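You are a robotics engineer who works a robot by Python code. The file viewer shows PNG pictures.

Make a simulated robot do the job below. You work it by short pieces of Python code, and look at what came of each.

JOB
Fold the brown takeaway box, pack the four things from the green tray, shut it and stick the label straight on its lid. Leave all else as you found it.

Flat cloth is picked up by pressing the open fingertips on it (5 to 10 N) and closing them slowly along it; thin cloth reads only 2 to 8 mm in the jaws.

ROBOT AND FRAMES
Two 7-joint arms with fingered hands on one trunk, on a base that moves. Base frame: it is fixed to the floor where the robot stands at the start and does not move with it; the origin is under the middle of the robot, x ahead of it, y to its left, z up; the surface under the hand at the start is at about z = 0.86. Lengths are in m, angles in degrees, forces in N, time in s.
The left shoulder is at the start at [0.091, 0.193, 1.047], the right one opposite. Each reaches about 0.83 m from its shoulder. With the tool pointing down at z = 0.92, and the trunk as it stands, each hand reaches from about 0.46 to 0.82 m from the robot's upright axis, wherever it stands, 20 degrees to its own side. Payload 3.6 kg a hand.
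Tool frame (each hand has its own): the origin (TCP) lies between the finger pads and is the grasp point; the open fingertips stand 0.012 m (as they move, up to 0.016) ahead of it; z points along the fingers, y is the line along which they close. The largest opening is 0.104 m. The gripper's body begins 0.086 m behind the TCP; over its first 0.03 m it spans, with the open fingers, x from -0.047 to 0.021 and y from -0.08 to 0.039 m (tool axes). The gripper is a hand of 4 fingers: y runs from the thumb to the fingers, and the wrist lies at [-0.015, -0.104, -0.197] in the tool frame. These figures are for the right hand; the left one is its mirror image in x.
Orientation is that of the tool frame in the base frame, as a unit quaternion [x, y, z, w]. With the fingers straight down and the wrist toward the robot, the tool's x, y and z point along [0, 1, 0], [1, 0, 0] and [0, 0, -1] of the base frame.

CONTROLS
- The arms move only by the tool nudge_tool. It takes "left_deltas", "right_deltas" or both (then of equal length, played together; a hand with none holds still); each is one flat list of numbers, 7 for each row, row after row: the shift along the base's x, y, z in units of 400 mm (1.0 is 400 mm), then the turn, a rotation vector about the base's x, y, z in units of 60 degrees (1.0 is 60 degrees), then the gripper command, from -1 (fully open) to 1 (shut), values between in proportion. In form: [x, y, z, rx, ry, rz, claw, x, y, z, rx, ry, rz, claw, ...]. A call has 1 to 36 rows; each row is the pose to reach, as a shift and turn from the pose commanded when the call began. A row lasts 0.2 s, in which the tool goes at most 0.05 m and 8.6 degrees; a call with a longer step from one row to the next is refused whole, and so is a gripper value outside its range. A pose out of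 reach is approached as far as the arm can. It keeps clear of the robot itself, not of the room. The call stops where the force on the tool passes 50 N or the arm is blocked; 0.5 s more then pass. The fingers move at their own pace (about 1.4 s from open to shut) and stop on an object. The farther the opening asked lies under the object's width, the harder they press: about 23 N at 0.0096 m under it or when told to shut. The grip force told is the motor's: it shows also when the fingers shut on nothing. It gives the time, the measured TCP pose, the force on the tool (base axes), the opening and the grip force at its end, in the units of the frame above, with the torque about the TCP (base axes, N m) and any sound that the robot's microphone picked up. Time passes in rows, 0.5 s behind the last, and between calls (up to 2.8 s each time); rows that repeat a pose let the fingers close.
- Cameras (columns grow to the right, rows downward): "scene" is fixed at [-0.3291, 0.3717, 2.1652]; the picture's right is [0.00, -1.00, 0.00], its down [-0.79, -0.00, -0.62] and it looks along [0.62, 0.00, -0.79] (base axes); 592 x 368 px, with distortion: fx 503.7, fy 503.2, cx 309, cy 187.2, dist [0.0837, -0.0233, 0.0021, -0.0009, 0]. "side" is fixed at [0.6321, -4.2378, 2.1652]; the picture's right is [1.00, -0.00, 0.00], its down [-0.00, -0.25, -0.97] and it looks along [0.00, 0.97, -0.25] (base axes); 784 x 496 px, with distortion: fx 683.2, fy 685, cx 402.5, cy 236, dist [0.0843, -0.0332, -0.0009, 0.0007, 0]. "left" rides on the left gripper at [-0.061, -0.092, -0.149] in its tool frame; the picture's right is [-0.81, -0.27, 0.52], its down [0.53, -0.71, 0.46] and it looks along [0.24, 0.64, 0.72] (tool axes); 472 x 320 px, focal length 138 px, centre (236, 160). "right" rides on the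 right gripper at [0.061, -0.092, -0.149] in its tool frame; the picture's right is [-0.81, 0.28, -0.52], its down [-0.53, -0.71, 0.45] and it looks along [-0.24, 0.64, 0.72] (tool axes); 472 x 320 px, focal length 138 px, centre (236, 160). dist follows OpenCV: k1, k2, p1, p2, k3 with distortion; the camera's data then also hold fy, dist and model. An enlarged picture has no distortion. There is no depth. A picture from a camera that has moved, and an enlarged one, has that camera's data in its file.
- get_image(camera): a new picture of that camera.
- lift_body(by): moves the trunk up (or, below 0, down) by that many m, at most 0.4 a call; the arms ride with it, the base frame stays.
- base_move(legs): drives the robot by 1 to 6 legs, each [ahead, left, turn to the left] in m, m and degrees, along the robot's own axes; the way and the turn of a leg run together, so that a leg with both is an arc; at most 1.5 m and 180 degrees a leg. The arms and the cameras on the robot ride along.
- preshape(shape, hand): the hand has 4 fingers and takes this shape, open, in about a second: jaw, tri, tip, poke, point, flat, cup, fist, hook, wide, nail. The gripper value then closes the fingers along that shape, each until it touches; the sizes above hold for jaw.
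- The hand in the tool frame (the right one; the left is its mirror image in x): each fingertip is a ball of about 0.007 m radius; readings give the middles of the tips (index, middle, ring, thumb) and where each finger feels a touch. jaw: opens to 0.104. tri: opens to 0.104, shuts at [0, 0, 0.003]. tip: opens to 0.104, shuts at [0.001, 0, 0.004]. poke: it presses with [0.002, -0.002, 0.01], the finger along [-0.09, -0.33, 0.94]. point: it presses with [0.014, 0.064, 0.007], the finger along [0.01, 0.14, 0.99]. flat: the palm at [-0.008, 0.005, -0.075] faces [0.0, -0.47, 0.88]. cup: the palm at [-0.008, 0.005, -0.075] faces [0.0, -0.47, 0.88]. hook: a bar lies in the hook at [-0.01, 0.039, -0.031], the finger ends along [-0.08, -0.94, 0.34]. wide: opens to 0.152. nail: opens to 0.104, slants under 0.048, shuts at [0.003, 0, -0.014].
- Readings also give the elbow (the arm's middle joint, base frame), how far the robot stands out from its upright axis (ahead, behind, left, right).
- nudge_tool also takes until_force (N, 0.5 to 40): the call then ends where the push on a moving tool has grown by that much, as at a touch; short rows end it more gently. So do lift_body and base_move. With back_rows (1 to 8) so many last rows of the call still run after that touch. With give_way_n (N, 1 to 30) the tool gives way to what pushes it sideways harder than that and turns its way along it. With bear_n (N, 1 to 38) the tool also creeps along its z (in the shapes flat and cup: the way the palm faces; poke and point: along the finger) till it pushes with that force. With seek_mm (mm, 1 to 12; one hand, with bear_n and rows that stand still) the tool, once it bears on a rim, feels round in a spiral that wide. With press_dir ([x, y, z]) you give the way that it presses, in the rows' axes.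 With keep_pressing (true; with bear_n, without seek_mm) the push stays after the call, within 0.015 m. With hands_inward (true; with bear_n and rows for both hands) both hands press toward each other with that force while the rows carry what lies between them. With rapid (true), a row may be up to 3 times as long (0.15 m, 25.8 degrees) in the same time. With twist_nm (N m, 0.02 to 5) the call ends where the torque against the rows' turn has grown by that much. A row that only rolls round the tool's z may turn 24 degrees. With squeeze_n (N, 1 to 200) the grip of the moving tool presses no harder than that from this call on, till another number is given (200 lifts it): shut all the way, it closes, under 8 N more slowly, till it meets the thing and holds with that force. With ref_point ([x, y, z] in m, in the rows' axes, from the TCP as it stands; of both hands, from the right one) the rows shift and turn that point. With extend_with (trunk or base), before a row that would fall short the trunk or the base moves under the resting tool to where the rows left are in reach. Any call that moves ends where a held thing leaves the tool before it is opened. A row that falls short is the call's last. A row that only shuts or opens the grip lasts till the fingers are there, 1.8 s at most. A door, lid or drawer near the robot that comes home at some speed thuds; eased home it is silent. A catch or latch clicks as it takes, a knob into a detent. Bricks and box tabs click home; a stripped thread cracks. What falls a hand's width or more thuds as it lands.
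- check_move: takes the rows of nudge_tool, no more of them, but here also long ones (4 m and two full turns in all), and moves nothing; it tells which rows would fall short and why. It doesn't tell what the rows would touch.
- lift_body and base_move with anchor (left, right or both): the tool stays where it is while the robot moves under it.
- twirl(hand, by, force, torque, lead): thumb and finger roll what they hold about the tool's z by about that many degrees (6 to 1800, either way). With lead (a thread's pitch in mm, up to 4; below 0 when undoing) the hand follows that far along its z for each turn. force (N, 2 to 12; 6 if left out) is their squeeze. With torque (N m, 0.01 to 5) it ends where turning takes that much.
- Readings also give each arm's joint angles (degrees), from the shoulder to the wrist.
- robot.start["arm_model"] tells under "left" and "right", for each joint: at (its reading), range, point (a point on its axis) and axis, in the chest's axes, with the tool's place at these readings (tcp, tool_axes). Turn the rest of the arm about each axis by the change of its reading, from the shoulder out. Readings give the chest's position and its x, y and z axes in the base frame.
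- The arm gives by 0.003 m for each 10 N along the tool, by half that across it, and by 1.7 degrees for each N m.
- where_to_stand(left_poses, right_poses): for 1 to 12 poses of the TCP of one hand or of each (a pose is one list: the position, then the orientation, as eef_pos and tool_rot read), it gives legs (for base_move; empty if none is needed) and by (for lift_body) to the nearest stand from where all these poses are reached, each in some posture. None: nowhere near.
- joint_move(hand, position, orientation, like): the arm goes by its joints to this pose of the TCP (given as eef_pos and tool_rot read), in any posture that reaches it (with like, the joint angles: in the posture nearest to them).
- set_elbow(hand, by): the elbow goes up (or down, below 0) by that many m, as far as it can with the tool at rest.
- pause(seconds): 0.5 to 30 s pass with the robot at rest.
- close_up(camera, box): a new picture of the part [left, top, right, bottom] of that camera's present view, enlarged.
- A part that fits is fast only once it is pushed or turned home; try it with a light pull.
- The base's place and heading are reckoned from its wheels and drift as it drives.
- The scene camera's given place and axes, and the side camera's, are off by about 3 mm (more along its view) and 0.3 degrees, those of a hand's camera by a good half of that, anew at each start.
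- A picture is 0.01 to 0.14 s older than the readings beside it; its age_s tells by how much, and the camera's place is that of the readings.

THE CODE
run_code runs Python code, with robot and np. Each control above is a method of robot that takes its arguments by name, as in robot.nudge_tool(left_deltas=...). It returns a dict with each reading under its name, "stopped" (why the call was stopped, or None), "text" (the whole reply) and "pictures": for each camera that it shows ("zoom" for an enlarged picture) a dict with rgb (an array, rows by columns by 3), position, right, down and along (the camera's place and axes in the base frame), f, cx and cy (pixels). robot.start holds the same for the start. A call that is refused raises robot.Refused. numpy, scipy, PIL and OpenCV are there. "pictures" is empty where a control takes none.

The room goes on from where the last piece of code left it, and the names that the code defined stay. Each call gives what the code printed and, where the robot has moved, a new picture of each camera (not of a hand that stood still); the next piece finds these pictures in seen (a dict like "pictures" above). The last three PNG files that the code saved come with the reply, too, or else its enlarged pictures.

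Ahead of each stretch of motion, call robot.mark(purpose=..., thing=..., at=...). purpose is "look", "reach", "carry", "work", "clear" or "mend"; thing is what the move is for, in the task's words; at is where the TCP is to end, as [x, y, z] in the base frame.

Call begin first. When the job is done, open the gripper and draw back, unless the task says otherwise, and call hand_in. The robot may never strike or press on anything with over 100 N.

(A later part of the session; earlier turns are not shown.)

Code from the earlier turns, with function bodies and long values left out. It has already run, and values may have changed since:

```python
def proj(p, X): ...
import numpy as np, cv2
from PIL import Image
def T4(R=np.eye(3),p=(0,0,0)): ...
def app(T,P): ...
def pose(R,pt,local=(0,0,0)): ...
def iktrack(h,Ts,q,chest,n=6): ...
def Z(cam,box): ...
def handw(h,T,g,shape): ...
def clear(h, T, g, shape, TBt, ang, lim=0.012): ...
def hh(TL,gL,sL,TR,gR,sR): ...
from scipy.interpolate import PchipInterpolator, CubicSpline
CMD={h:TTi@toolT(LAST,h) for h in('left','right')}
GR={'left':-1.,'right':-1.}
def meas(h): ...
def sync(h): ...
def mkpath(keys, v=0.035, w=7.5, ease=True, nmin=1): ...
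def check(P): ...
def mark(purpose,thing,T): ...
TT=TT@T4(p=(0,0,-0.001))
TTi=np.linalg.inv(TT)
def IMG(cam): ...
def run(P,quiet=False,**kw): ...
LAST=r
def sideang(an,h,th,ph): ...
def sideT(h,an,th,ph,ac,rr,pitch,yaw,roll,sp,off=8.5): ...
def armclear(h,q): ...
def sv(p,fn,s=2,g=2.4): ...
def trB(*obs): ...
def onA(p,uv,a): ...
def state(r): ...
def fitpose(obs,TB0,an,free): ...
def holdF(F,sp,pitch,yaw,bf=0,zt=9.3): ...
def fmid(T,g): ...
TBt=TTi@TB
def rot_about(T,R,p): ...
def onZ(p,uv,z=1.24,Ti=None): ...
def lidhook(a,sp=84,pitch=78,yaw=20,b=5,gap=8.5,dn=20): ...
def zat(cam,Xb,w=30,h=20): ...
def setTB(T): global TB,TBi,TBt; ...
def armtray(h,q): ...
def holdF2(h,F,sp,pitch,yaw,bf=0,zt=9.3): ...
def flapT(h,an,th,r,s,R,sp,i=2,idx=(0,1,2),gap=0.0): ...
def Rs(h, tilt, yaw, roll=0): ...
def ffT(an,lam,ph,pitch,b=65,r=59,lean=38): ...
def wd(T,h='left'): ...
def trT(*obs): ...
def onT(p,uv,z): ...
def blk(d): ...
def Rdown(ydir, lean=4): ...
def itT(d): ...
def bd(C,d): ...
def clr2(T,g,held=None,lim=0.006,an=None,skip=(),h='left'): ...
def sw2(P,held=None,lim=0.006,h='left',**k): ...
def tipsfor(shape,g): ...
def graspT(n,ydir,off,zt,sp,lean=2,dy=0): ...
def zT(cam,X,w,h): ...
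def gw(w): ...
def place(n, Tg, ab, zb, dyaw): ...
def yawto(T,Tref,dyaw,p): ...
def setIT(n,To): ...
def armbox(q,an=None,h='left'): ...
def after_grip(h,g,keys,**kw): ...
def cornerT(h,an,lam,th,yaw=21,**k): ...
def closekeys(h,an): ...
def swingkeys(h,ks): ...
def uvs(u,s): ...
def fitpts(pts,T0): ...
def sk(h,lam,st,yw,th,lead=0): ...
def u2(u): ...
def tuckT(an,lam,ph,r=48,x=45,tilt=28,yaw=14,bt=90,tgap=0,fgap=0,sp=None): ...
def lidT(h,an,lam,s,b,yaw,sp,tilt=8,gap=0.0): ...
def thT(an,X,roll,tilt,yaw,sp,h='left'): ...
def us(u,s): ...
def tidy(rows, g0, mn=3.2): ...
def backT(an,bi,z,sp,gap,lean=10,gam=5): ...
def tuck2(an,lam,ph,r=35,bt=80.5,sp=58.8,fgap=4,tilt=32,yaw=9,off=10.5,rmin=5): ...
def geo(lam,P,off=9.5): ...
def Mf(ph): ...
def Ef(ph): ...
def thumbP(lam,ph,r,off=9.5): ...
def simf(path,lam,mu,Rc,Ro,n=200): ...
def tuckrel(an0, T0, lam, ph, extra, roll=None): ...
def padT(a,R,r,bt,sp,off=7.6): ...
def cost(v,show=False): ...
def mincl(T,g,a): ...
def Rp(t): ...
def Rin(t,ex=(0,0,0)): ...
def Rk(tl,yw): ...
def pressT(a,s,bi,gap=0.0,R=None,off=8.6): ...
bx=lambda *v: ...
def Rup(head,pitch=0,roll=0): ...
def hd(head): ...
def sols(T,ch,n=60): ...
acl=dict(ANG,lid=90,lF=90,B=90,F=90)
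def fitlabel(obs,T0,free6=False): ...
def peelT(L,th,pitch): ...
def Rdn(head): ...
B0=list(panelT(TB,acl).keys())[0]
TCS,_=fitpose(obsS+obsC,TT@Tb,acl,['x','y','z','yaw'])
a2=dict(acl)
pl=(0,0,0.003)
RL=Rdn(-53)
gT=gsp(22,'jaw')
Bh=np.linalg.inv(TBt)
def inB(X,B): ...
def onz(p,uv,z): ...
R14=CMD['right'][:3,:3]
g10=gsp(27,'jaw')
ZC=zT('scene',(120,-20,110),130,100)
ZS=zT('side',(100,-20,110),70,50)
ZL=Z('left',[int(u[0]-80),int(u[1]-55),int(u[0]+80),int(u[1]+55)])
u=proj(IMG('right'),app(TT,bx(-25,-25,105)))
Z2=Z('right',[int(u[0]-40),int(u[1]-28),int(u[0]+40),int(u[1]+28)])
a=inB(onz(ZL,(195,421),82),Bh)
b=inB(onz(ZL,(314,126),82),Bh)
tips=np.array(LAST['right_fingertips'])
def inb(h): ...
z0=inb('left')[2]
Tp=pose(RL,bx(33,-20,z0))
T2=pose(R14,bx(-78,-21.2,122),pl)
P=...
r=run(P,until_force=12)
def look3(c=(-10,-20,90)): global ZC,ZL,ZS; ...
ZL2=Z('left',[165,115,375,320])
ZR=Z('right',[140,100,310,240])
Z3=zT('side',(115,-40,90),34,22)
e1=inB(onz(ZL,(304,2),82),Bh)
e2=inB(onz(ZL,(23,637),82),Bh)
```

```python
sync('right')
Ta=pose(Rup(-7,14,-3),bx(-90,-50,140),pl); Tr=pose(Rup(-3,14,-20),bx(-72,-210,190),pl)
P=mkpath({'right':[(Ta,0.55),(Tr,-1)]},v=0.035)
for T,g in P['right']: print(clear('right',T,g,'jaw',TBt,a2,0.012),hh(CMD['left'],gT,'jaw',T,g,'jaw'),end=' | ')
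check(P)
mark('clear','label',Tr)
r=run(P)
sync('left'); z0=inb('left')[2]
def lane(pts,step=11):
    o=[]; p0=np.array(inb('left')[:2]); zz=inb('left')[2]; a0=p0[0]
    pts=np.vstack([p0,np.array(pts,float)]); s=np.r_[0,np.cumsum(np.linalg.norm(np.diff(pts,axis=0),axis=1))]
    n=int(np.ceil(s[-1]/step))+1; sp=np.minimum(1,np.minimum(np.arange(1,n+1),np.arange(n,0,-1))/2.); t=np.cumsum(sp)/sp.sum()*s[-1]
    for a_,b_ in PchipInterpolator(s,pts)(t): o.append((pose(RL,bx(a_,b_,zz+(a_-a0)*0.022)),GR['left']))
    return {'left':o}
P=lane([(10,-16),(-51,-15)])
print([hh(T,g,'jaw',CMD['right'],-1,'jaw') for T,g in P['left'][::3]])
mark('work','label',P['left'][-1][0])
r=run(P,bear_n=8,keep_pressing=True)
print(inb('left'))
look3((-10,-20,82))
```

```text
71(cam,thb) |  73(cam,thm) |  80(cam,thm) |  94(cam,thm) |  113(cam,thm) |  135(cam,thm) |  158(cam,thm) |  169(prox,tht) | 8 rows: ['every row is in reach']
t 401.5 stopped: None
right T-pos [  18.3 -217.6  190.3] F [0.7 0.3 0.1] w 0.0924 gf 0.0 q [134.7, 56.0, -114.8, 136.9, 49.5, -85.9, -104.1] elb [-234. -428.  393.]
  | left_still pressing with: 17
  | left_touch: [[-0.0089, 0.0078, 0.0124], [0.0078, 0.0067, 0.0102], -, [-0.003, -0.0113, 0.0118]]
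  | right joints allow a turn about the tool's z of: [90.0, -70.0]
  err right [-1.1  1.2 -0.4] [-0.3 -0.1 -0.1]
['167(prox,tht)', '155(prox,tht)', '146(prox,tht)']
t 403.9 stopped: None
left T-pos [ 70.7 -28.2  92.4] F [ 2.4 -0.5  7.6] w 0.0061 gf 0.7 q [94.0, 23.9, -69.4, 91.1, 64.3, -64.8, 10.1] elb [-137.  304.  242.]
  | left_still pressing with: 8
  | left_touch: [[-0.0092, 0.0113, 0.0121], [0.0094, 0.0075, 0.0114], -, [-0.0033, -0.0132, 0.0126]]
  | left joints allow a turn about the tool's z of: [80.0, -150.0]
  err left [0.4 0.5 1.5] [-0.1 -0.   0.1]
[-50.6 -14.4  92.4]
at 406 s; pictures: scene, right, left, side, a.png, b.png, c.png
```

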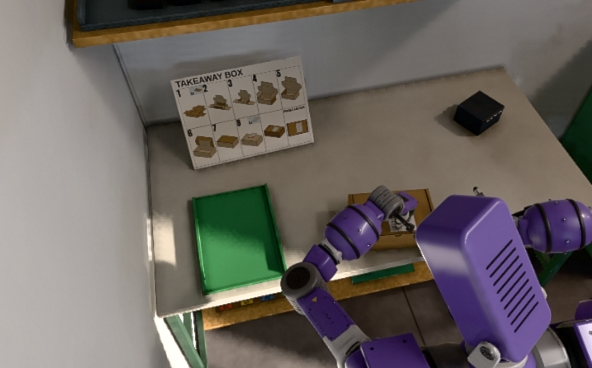

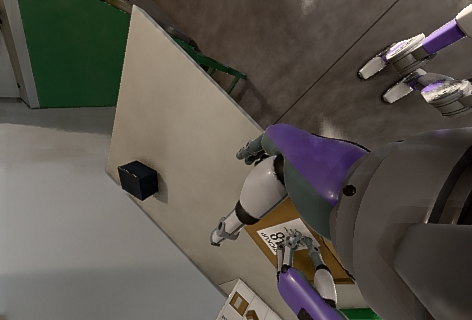

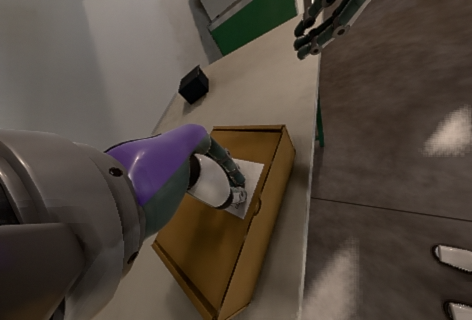

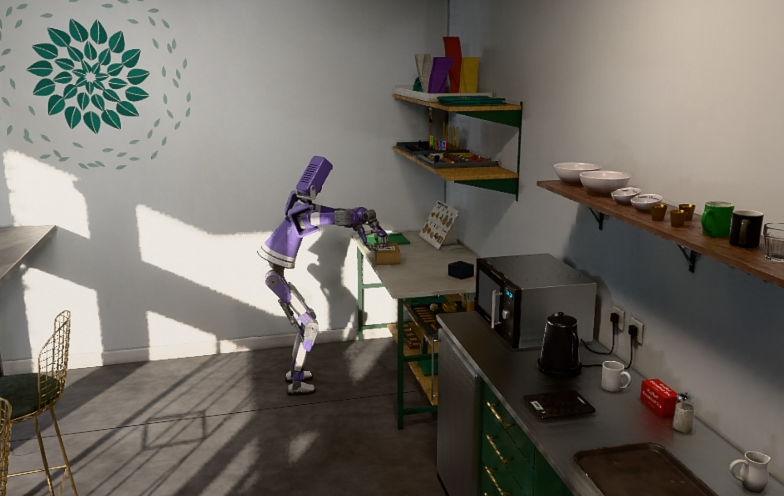

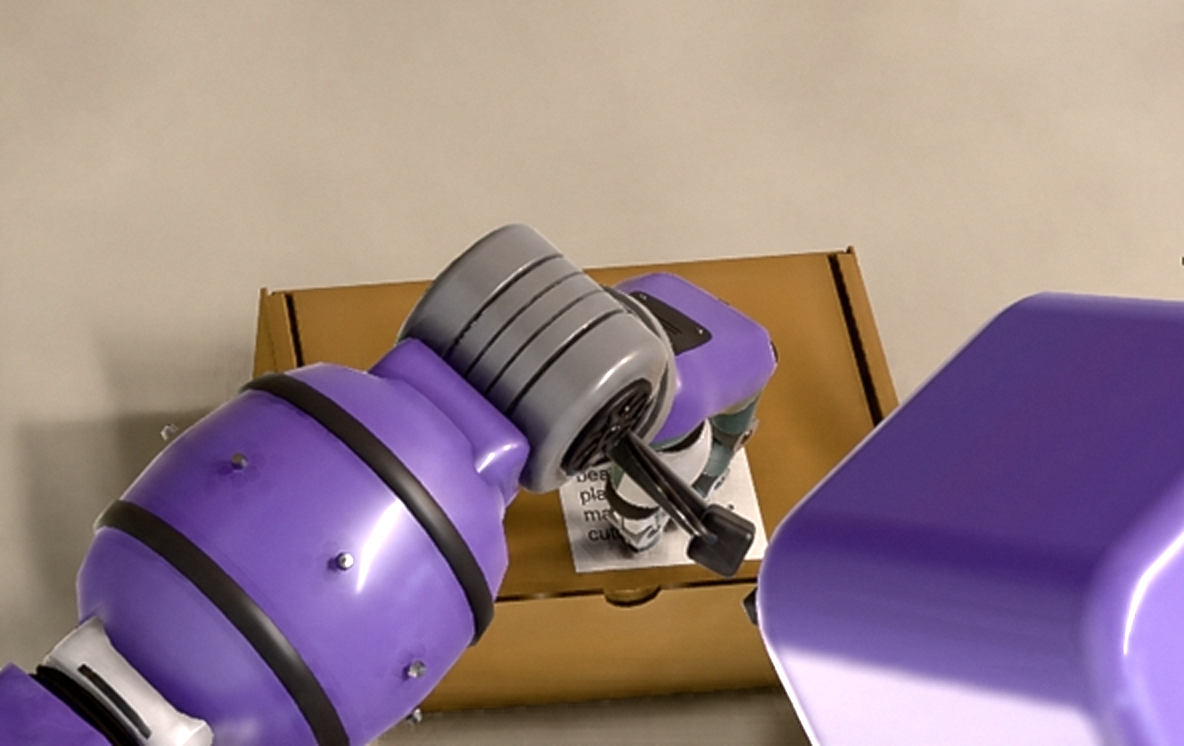

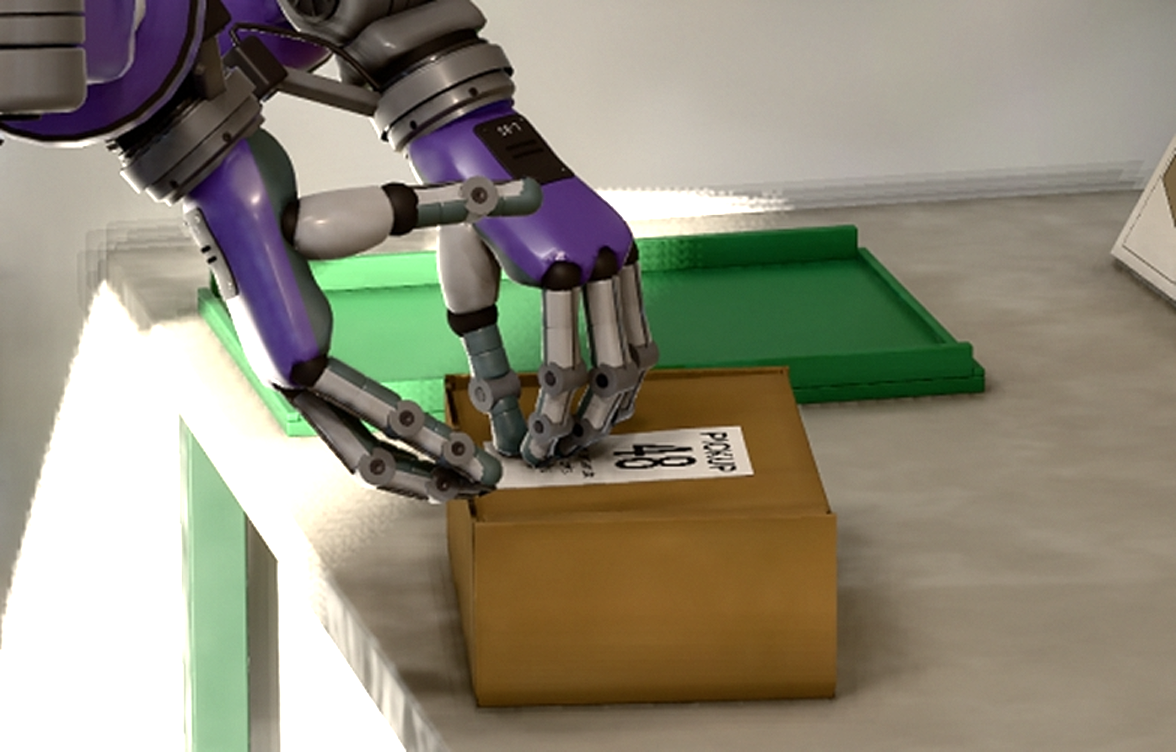

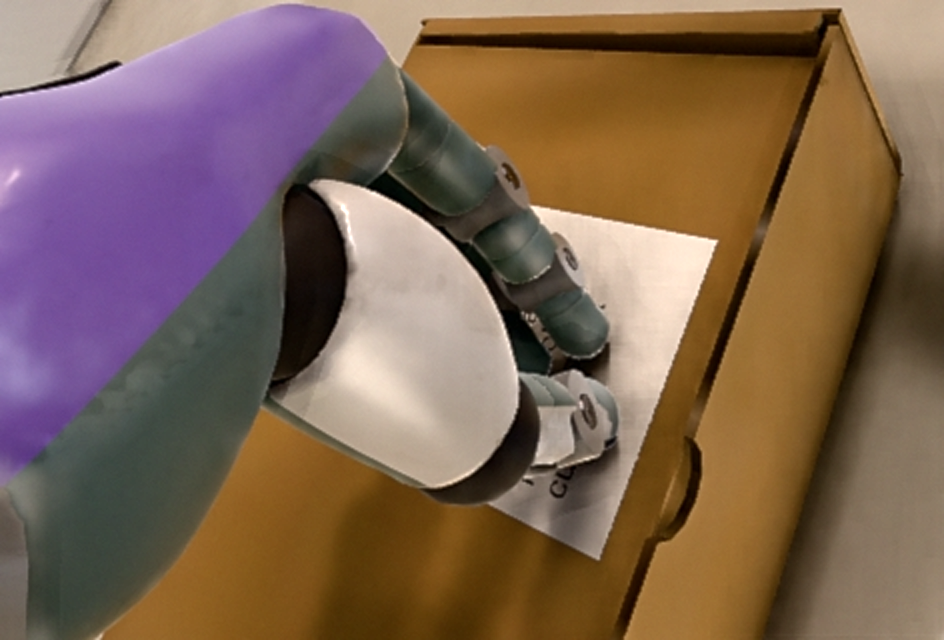

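```python
P=lane([(-54,-29),(-46,-36),(-10,-36.5),(27,-37),(35,-29),(35,0),(27,7.5),(-10,8),(-52,8.5)],step=11)
print(len(P['left']),min(int(hh(T,g,'jaw',CMD['right'],-1,'jaw').split('(')[0]) for T,g in P['left'][::2])); check(P)
mark('work','label',P['left'][-1][0])
r=run(P,bear_n=9)
print(inb('left'))
look3((-10,-20,82))
```

```text
22 125
22 rows: ['every row is in reach']
t 413.5 stopped: None
left T-pos [73.4 -6.1 91.2] F [ 3.1 -0.5  8.3] w 0.0066 gf 1.0 q [91.4, 26.5, -65.6, 92.4, 64.5, -66.4, 7.0] elb [-147.  316.  231.]
  | left_touch: [[-0.0096, 0.0105, 0.0125], [0.0102, 0.0084, 0.0114], -, [-0.0029, -0.0134, 0.0124]]
  | left joints allow a turn about the tool's z of: [80.0, -160.0]
  err left [ 0.9 -0.8 -1.2] [-0.1 -0.   0.1]
[-51.    7.8  91.2]
at 416 s; pictures: scene, left, side, a.png, b.png, c.png
```

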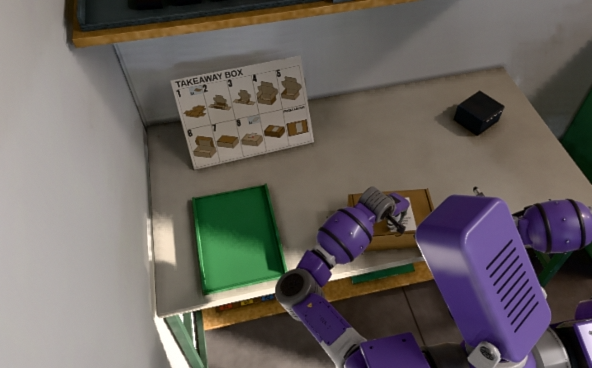

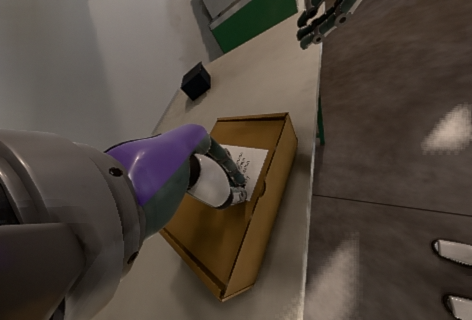

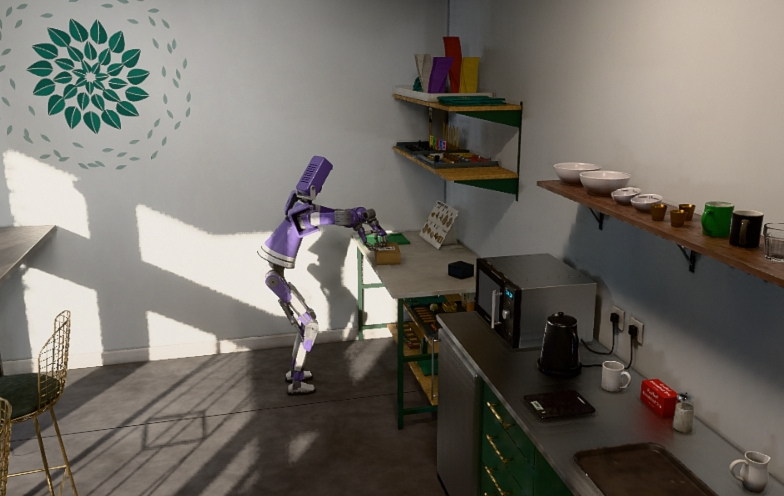

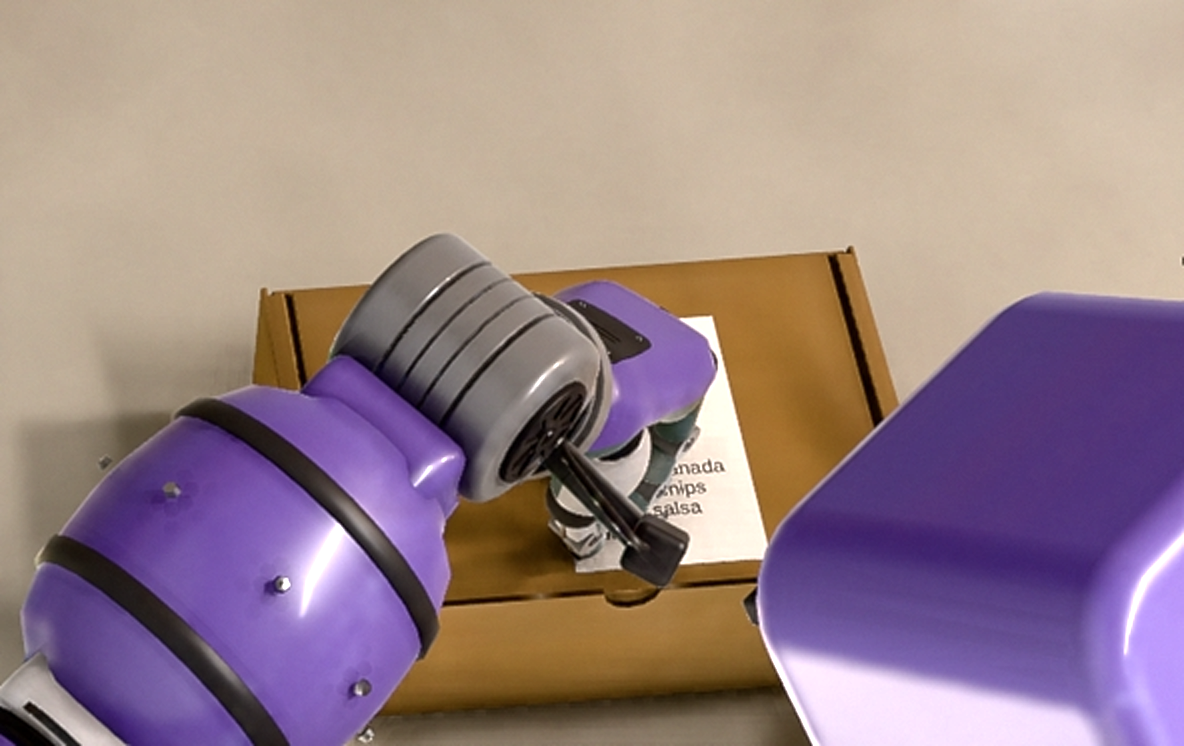

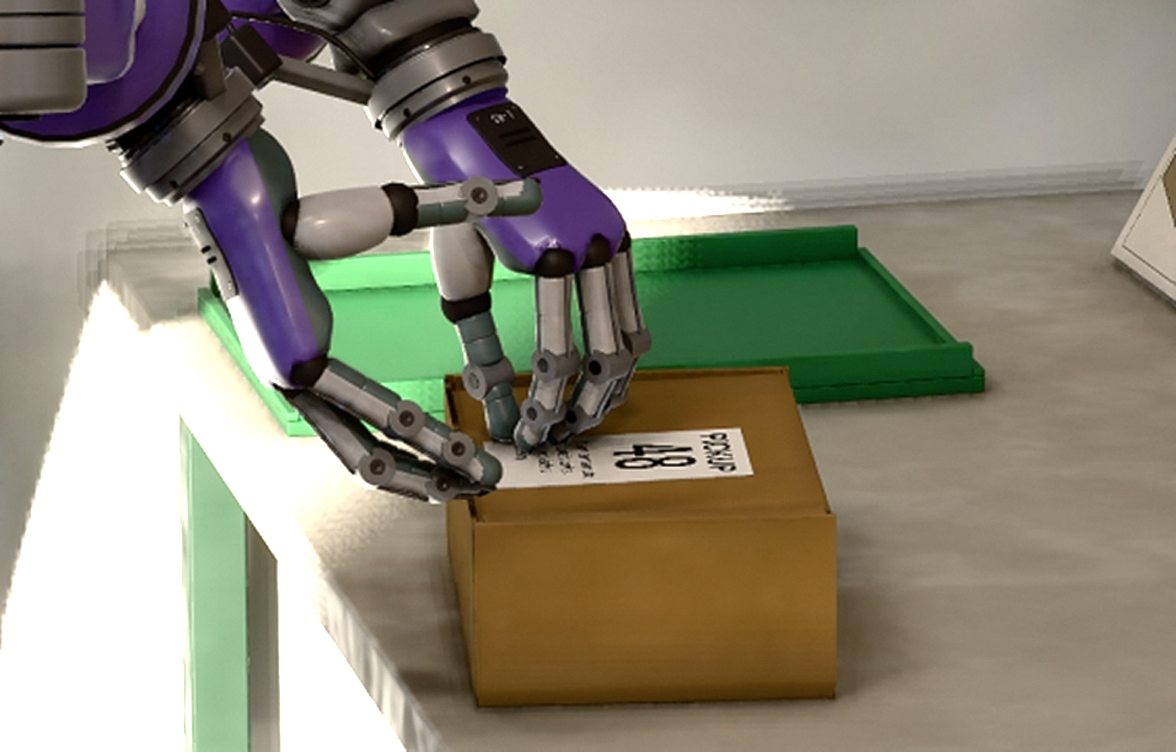

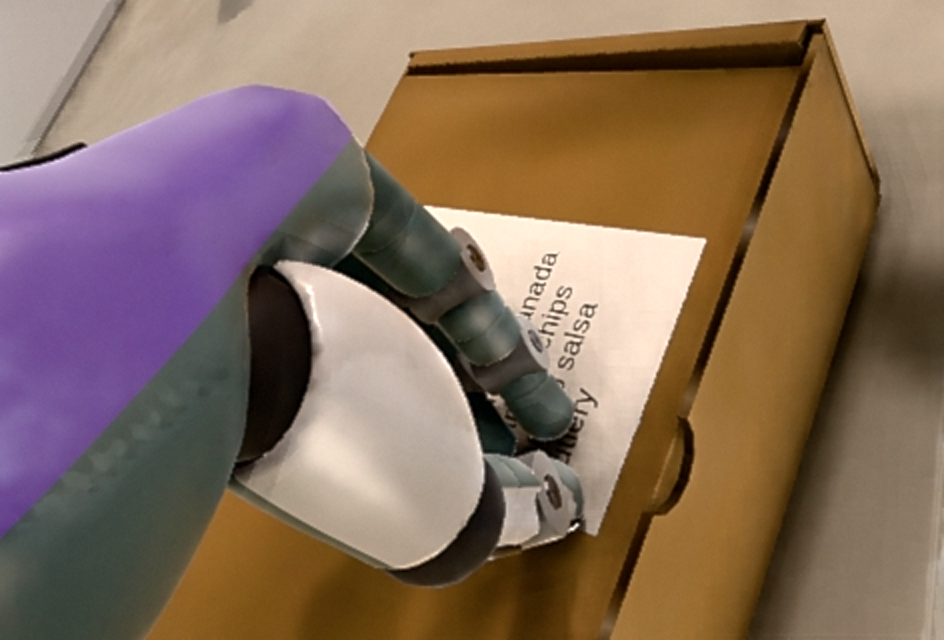

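```python
sync('left')
Ta=pose(RL,bx(-52,12,122)); Tb2=pose(Rdn(-48),bx(-58,80,165)); Tl=pose(Rdn(-40),bx(-70,200,190))
P=mkpath({'left':[(Ta,0.75),(Tb2,0.0),(Tl,-1)]},v=[0.02,0.035,0.04])
for T,g in P['left']: print(clear('left',T,g,'jaw',TBt,a2,0.012),end=' | ')
chT=TTi@T4(np.array(LAST['chest axes']).T,LAST['chest position'])
o=iktrack('left',[Ta,Tb2,Tl],np.array(LAST['left_joint angles']),chT,6)[-1]; print(o[0].round(0),o[1],(o[2][3]*1e3).round(0))
check(P)
mark('clear','label',Tl)
r=run(P)
ZC=zT('scene',(120,-20,80),120,80); ZS=zT('side',(118,-20,70),44,28)
u=proj(IMG('left'),app(TT,bx(0,0,70))); ZL=Z('left',[int(u[0]-66),int(u[1]-45),int(u[0]+66),int(u[1]+45)])
sv(ZC,'a.png',2,1.4); sv(ZS,'b.png',1.5,1.3); sv(ZL,'c.png',2,1.5)
```

```text
lid:tip1+11 lid:tip0+12 |  |  |  |  |  |  |  |  | [ 96.  51. -54.  99.  78. -75.   3.] 8.670788729225322e-06 [-205.  429.  285.]
9 rows: ['every row is in reach']
t 420.5 stopped: None
left T-pos [ 79.6 188.3 186. ] F [ 0.   0.  -0.6] w 0.0834 gf 0.1 q [94.9, 50.5, -53.5, 98.7, 78.5, -75.4, 2.4] elb [-206.  428.  279.]
  | left joints allow a turn about the tool's z of: [100.0, -190.0]
  err left [-1.8  1.5 -4. ] [ 0.1  0.7 -0.2]
at 423 s; pictures: scene, left, side, a.png, b.png, c.png
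```

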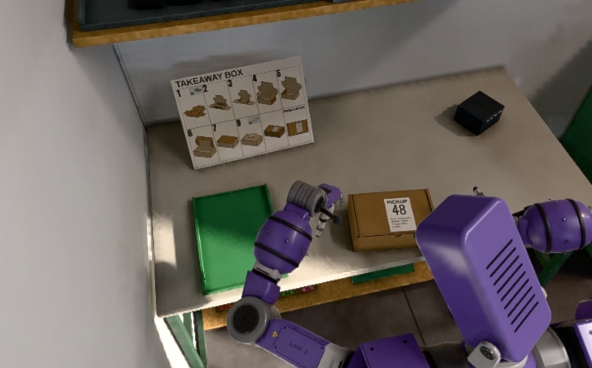

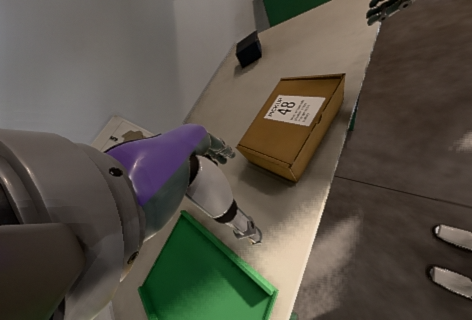

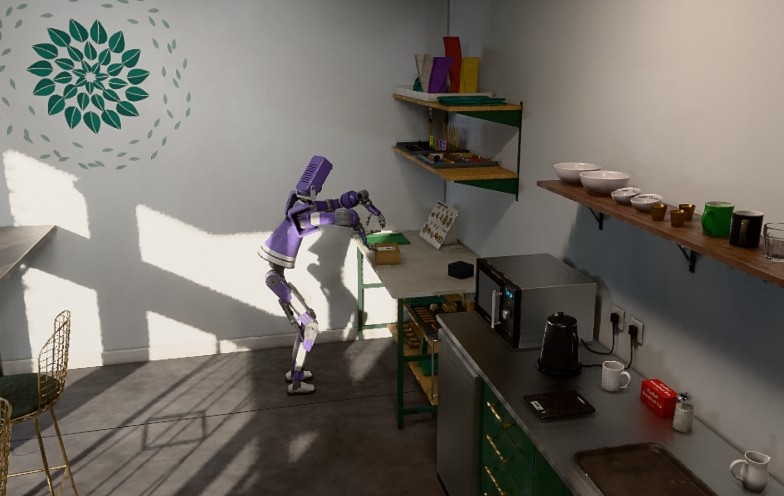

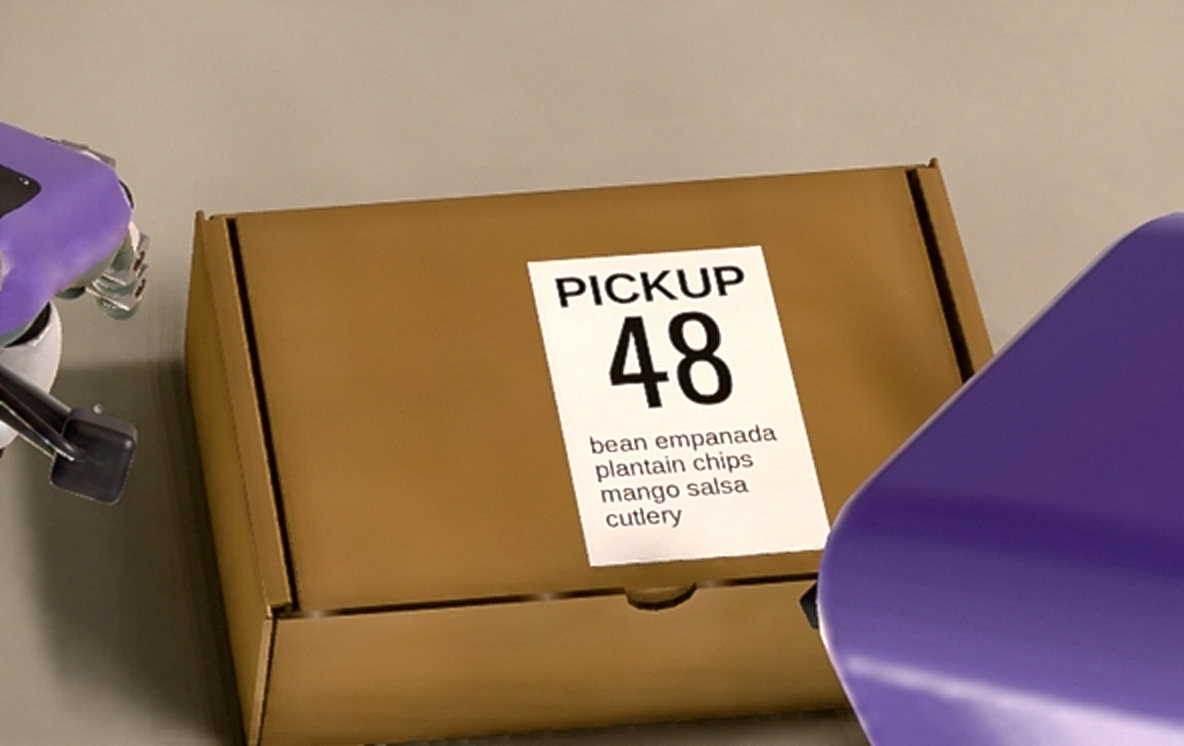

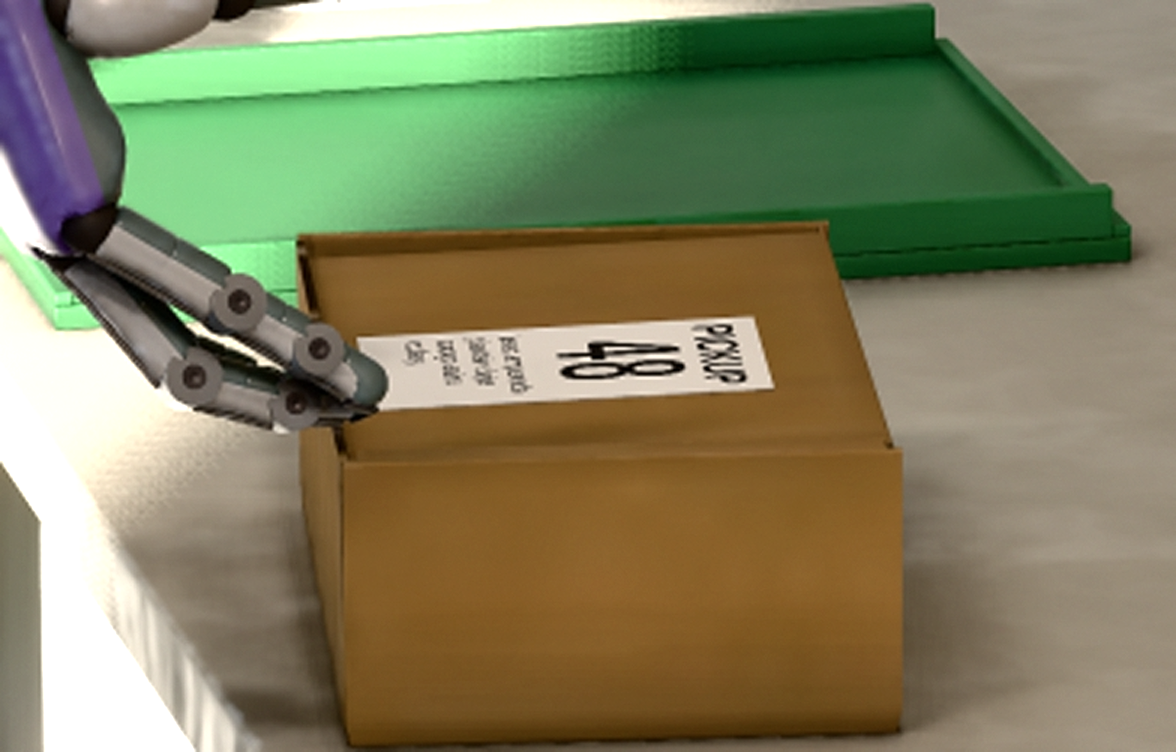

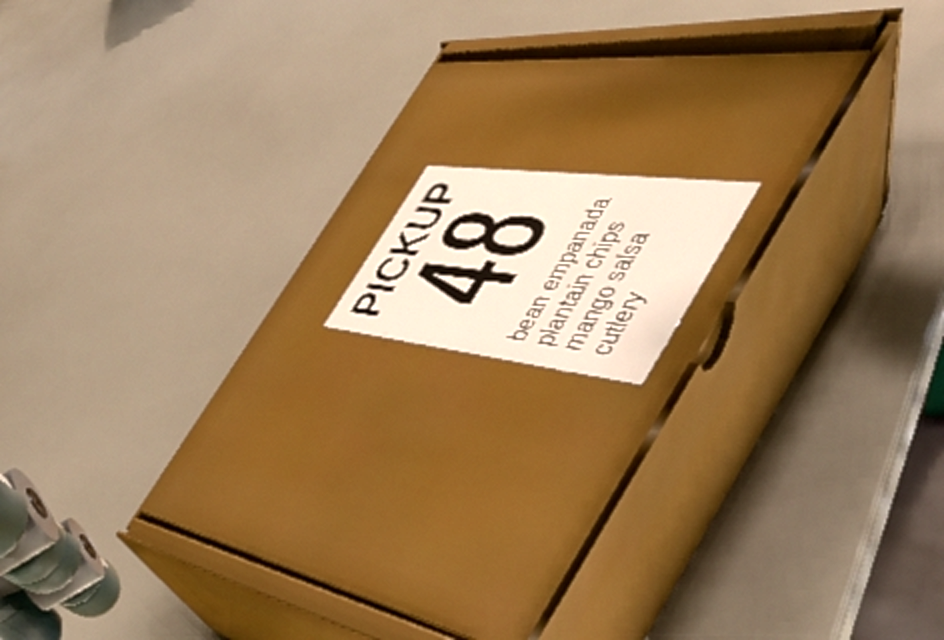

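```python
obs=[(ZC,B0,(78.4,121.3,83),(199,211)),(ZC,B0,(78.4,-121.3,83),(934,158)),(ZC,B0,(-78.4,121.3,83),(270,610))]
TF,_=fitpose(obs,TCS,acl,['x','y','yaw']); Bf=np.linalg.inv(TTi@TF)
c={k:inB(onz(ZC,uv,z),Bf) for k,uv,z in (('TL',(527,262),82),('TR',(762,246),82),('BL',(591,567),79.5),('R2',(828,530),79.7))}; print(c)
print('far',-np.degrees(np.arctan2(c['TL'][0]-c['TR'][0],c['TL'][1]-c['TR'][1])),'left',np.degrees(np.arctan2(c['TL'][1]-c['BL'][1],c['TL'][0]-c['BL'][0])),'right',np.degrees(np.arctan2(c['TR'][1]-c['R2'][1],c['TR'][0]-c['R2'][0])))
u=proj(IMG('left'),app(TT,bx(-45,-10,80))); Z1=Z('left',[int(u[0]-26),int(u[1]-18),int(u[0]+26),int(u[1]+18)]); sv(Z1,'a.png',2,1.0)
s0=robot.start['pictures']; p=IMG('scene'); q=IMG('side')
Image.fromarray(np.clip(np.vstack([s0['scene']['rgb'],p['rgb']])*1.4,0,255).astype(np.uint8)).resize((1066,1325),Image.BICUBIC).save('b.png')
Image.fromarray(np.clip(np.vstack([s0['side']['rgb'],q['rgb']])*1.3,0,255).astype(np.uint8)).resize((1098,1389),Image.BICUBIC).save('c.png')
```

```text
{} pos [118.5 -22.5   0.7] rot [ 0.   0.  -8.5] res [ 0.1 -1.2  0.6 -0.9 -0.8  2. ]
{'TL': array([48.4, 18.9, 81.3]), 'TR': array([ 48.1, -57.7,  81.3]), 'BL': array([-66.7,  19.1,  78.8]), 'R2': array([-59.9, -56.2,  79. ])}
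far -0.22439485602064124 left -0.09955816133518103 right -0.795723552739274
at 426 s; pictures: a.png, b.png, c.png
```

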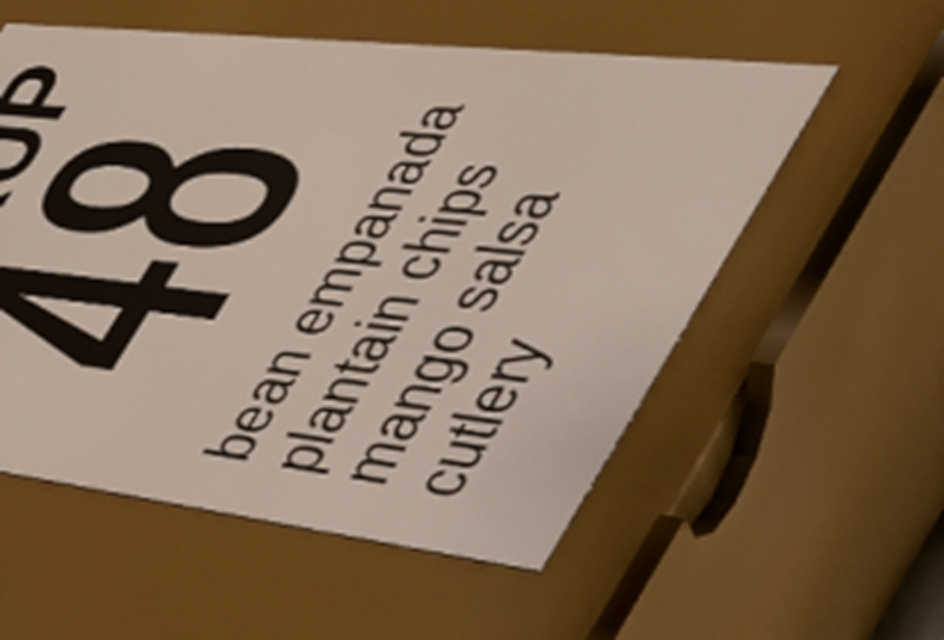

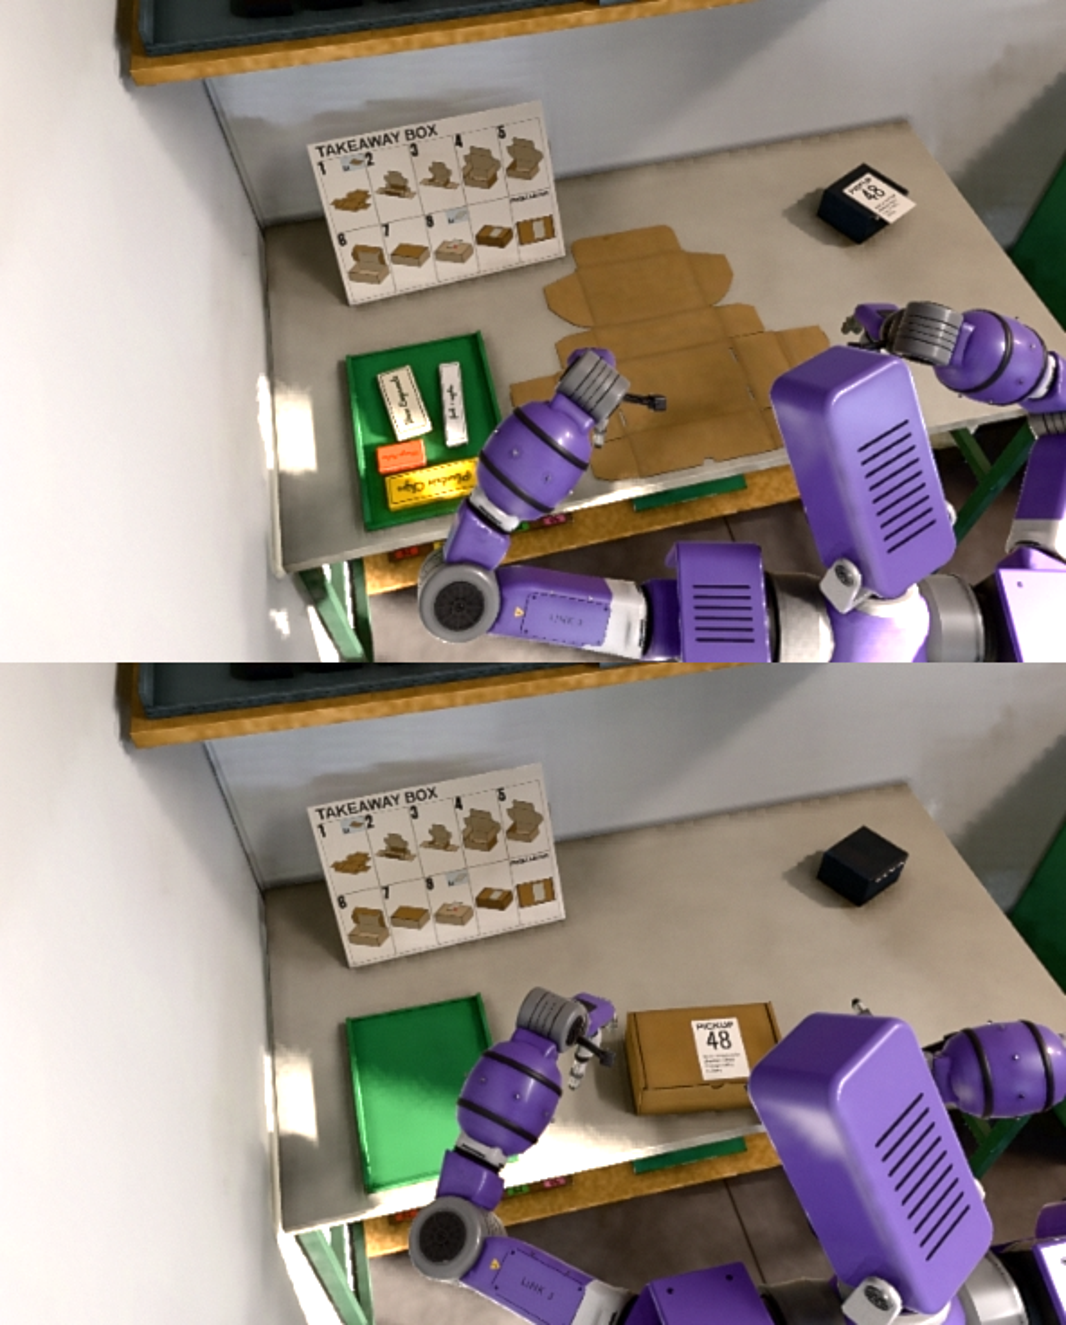

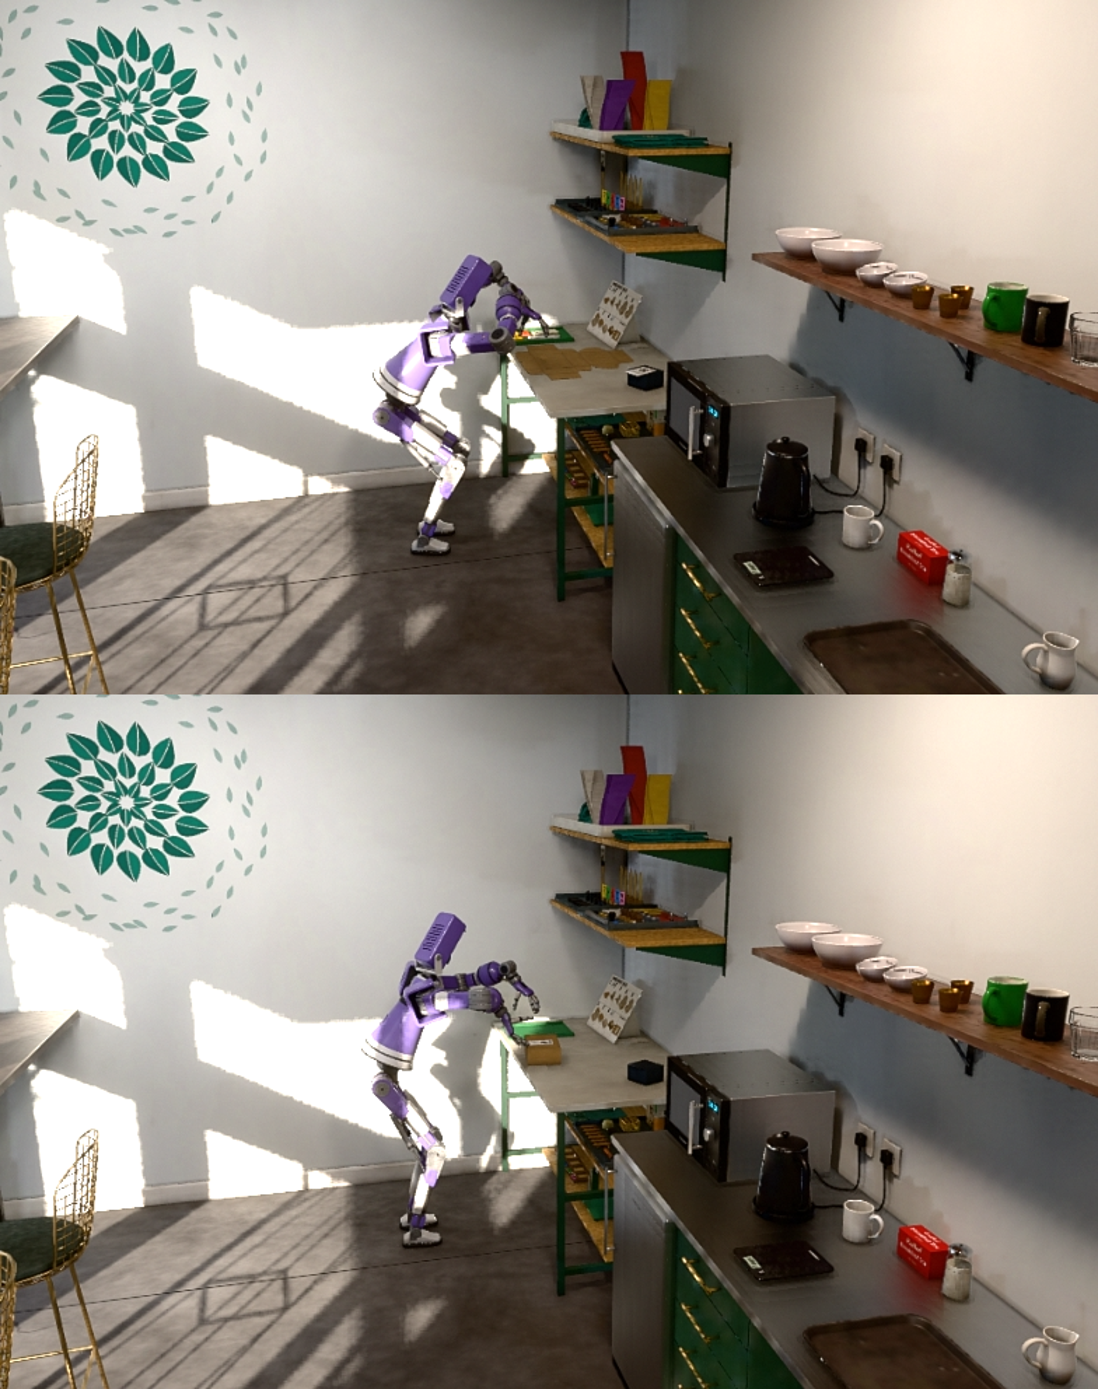

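```python
for h in ('left','right'):
    C,r_,Lb=handw(h,meas(h),-1,'jaw'); Cb=app(Bf,C)
    q=np.maximum(0,np.maximum(np.array([-79,-122,0])/1e3-Cb,Cb-np.array([79,122,84])/1e3)); d=np.linalg.norm(q,axis=1)-r_
    print(h,'to box',round(d.min()*1e3),Lb[d.argmin()],'lowest',round((C[:,2]-r_).min()*1e3), inB(meas(h)[:3,3]*1e3,Bf))
print(LAST['left_grip_width'],LAST['right_grip_width'])
```

```text
left to box 100 tip0 lowest 174 [-69.7 202.8 185.3]
right to box 84 tip2 lowest 118 [ -67.4 -207.9  187.7]
0.0834 0.0974
at 426 s; pictures: none, as the robot has not moved
```

Request:
hand_in()

```text
Handed in.
```

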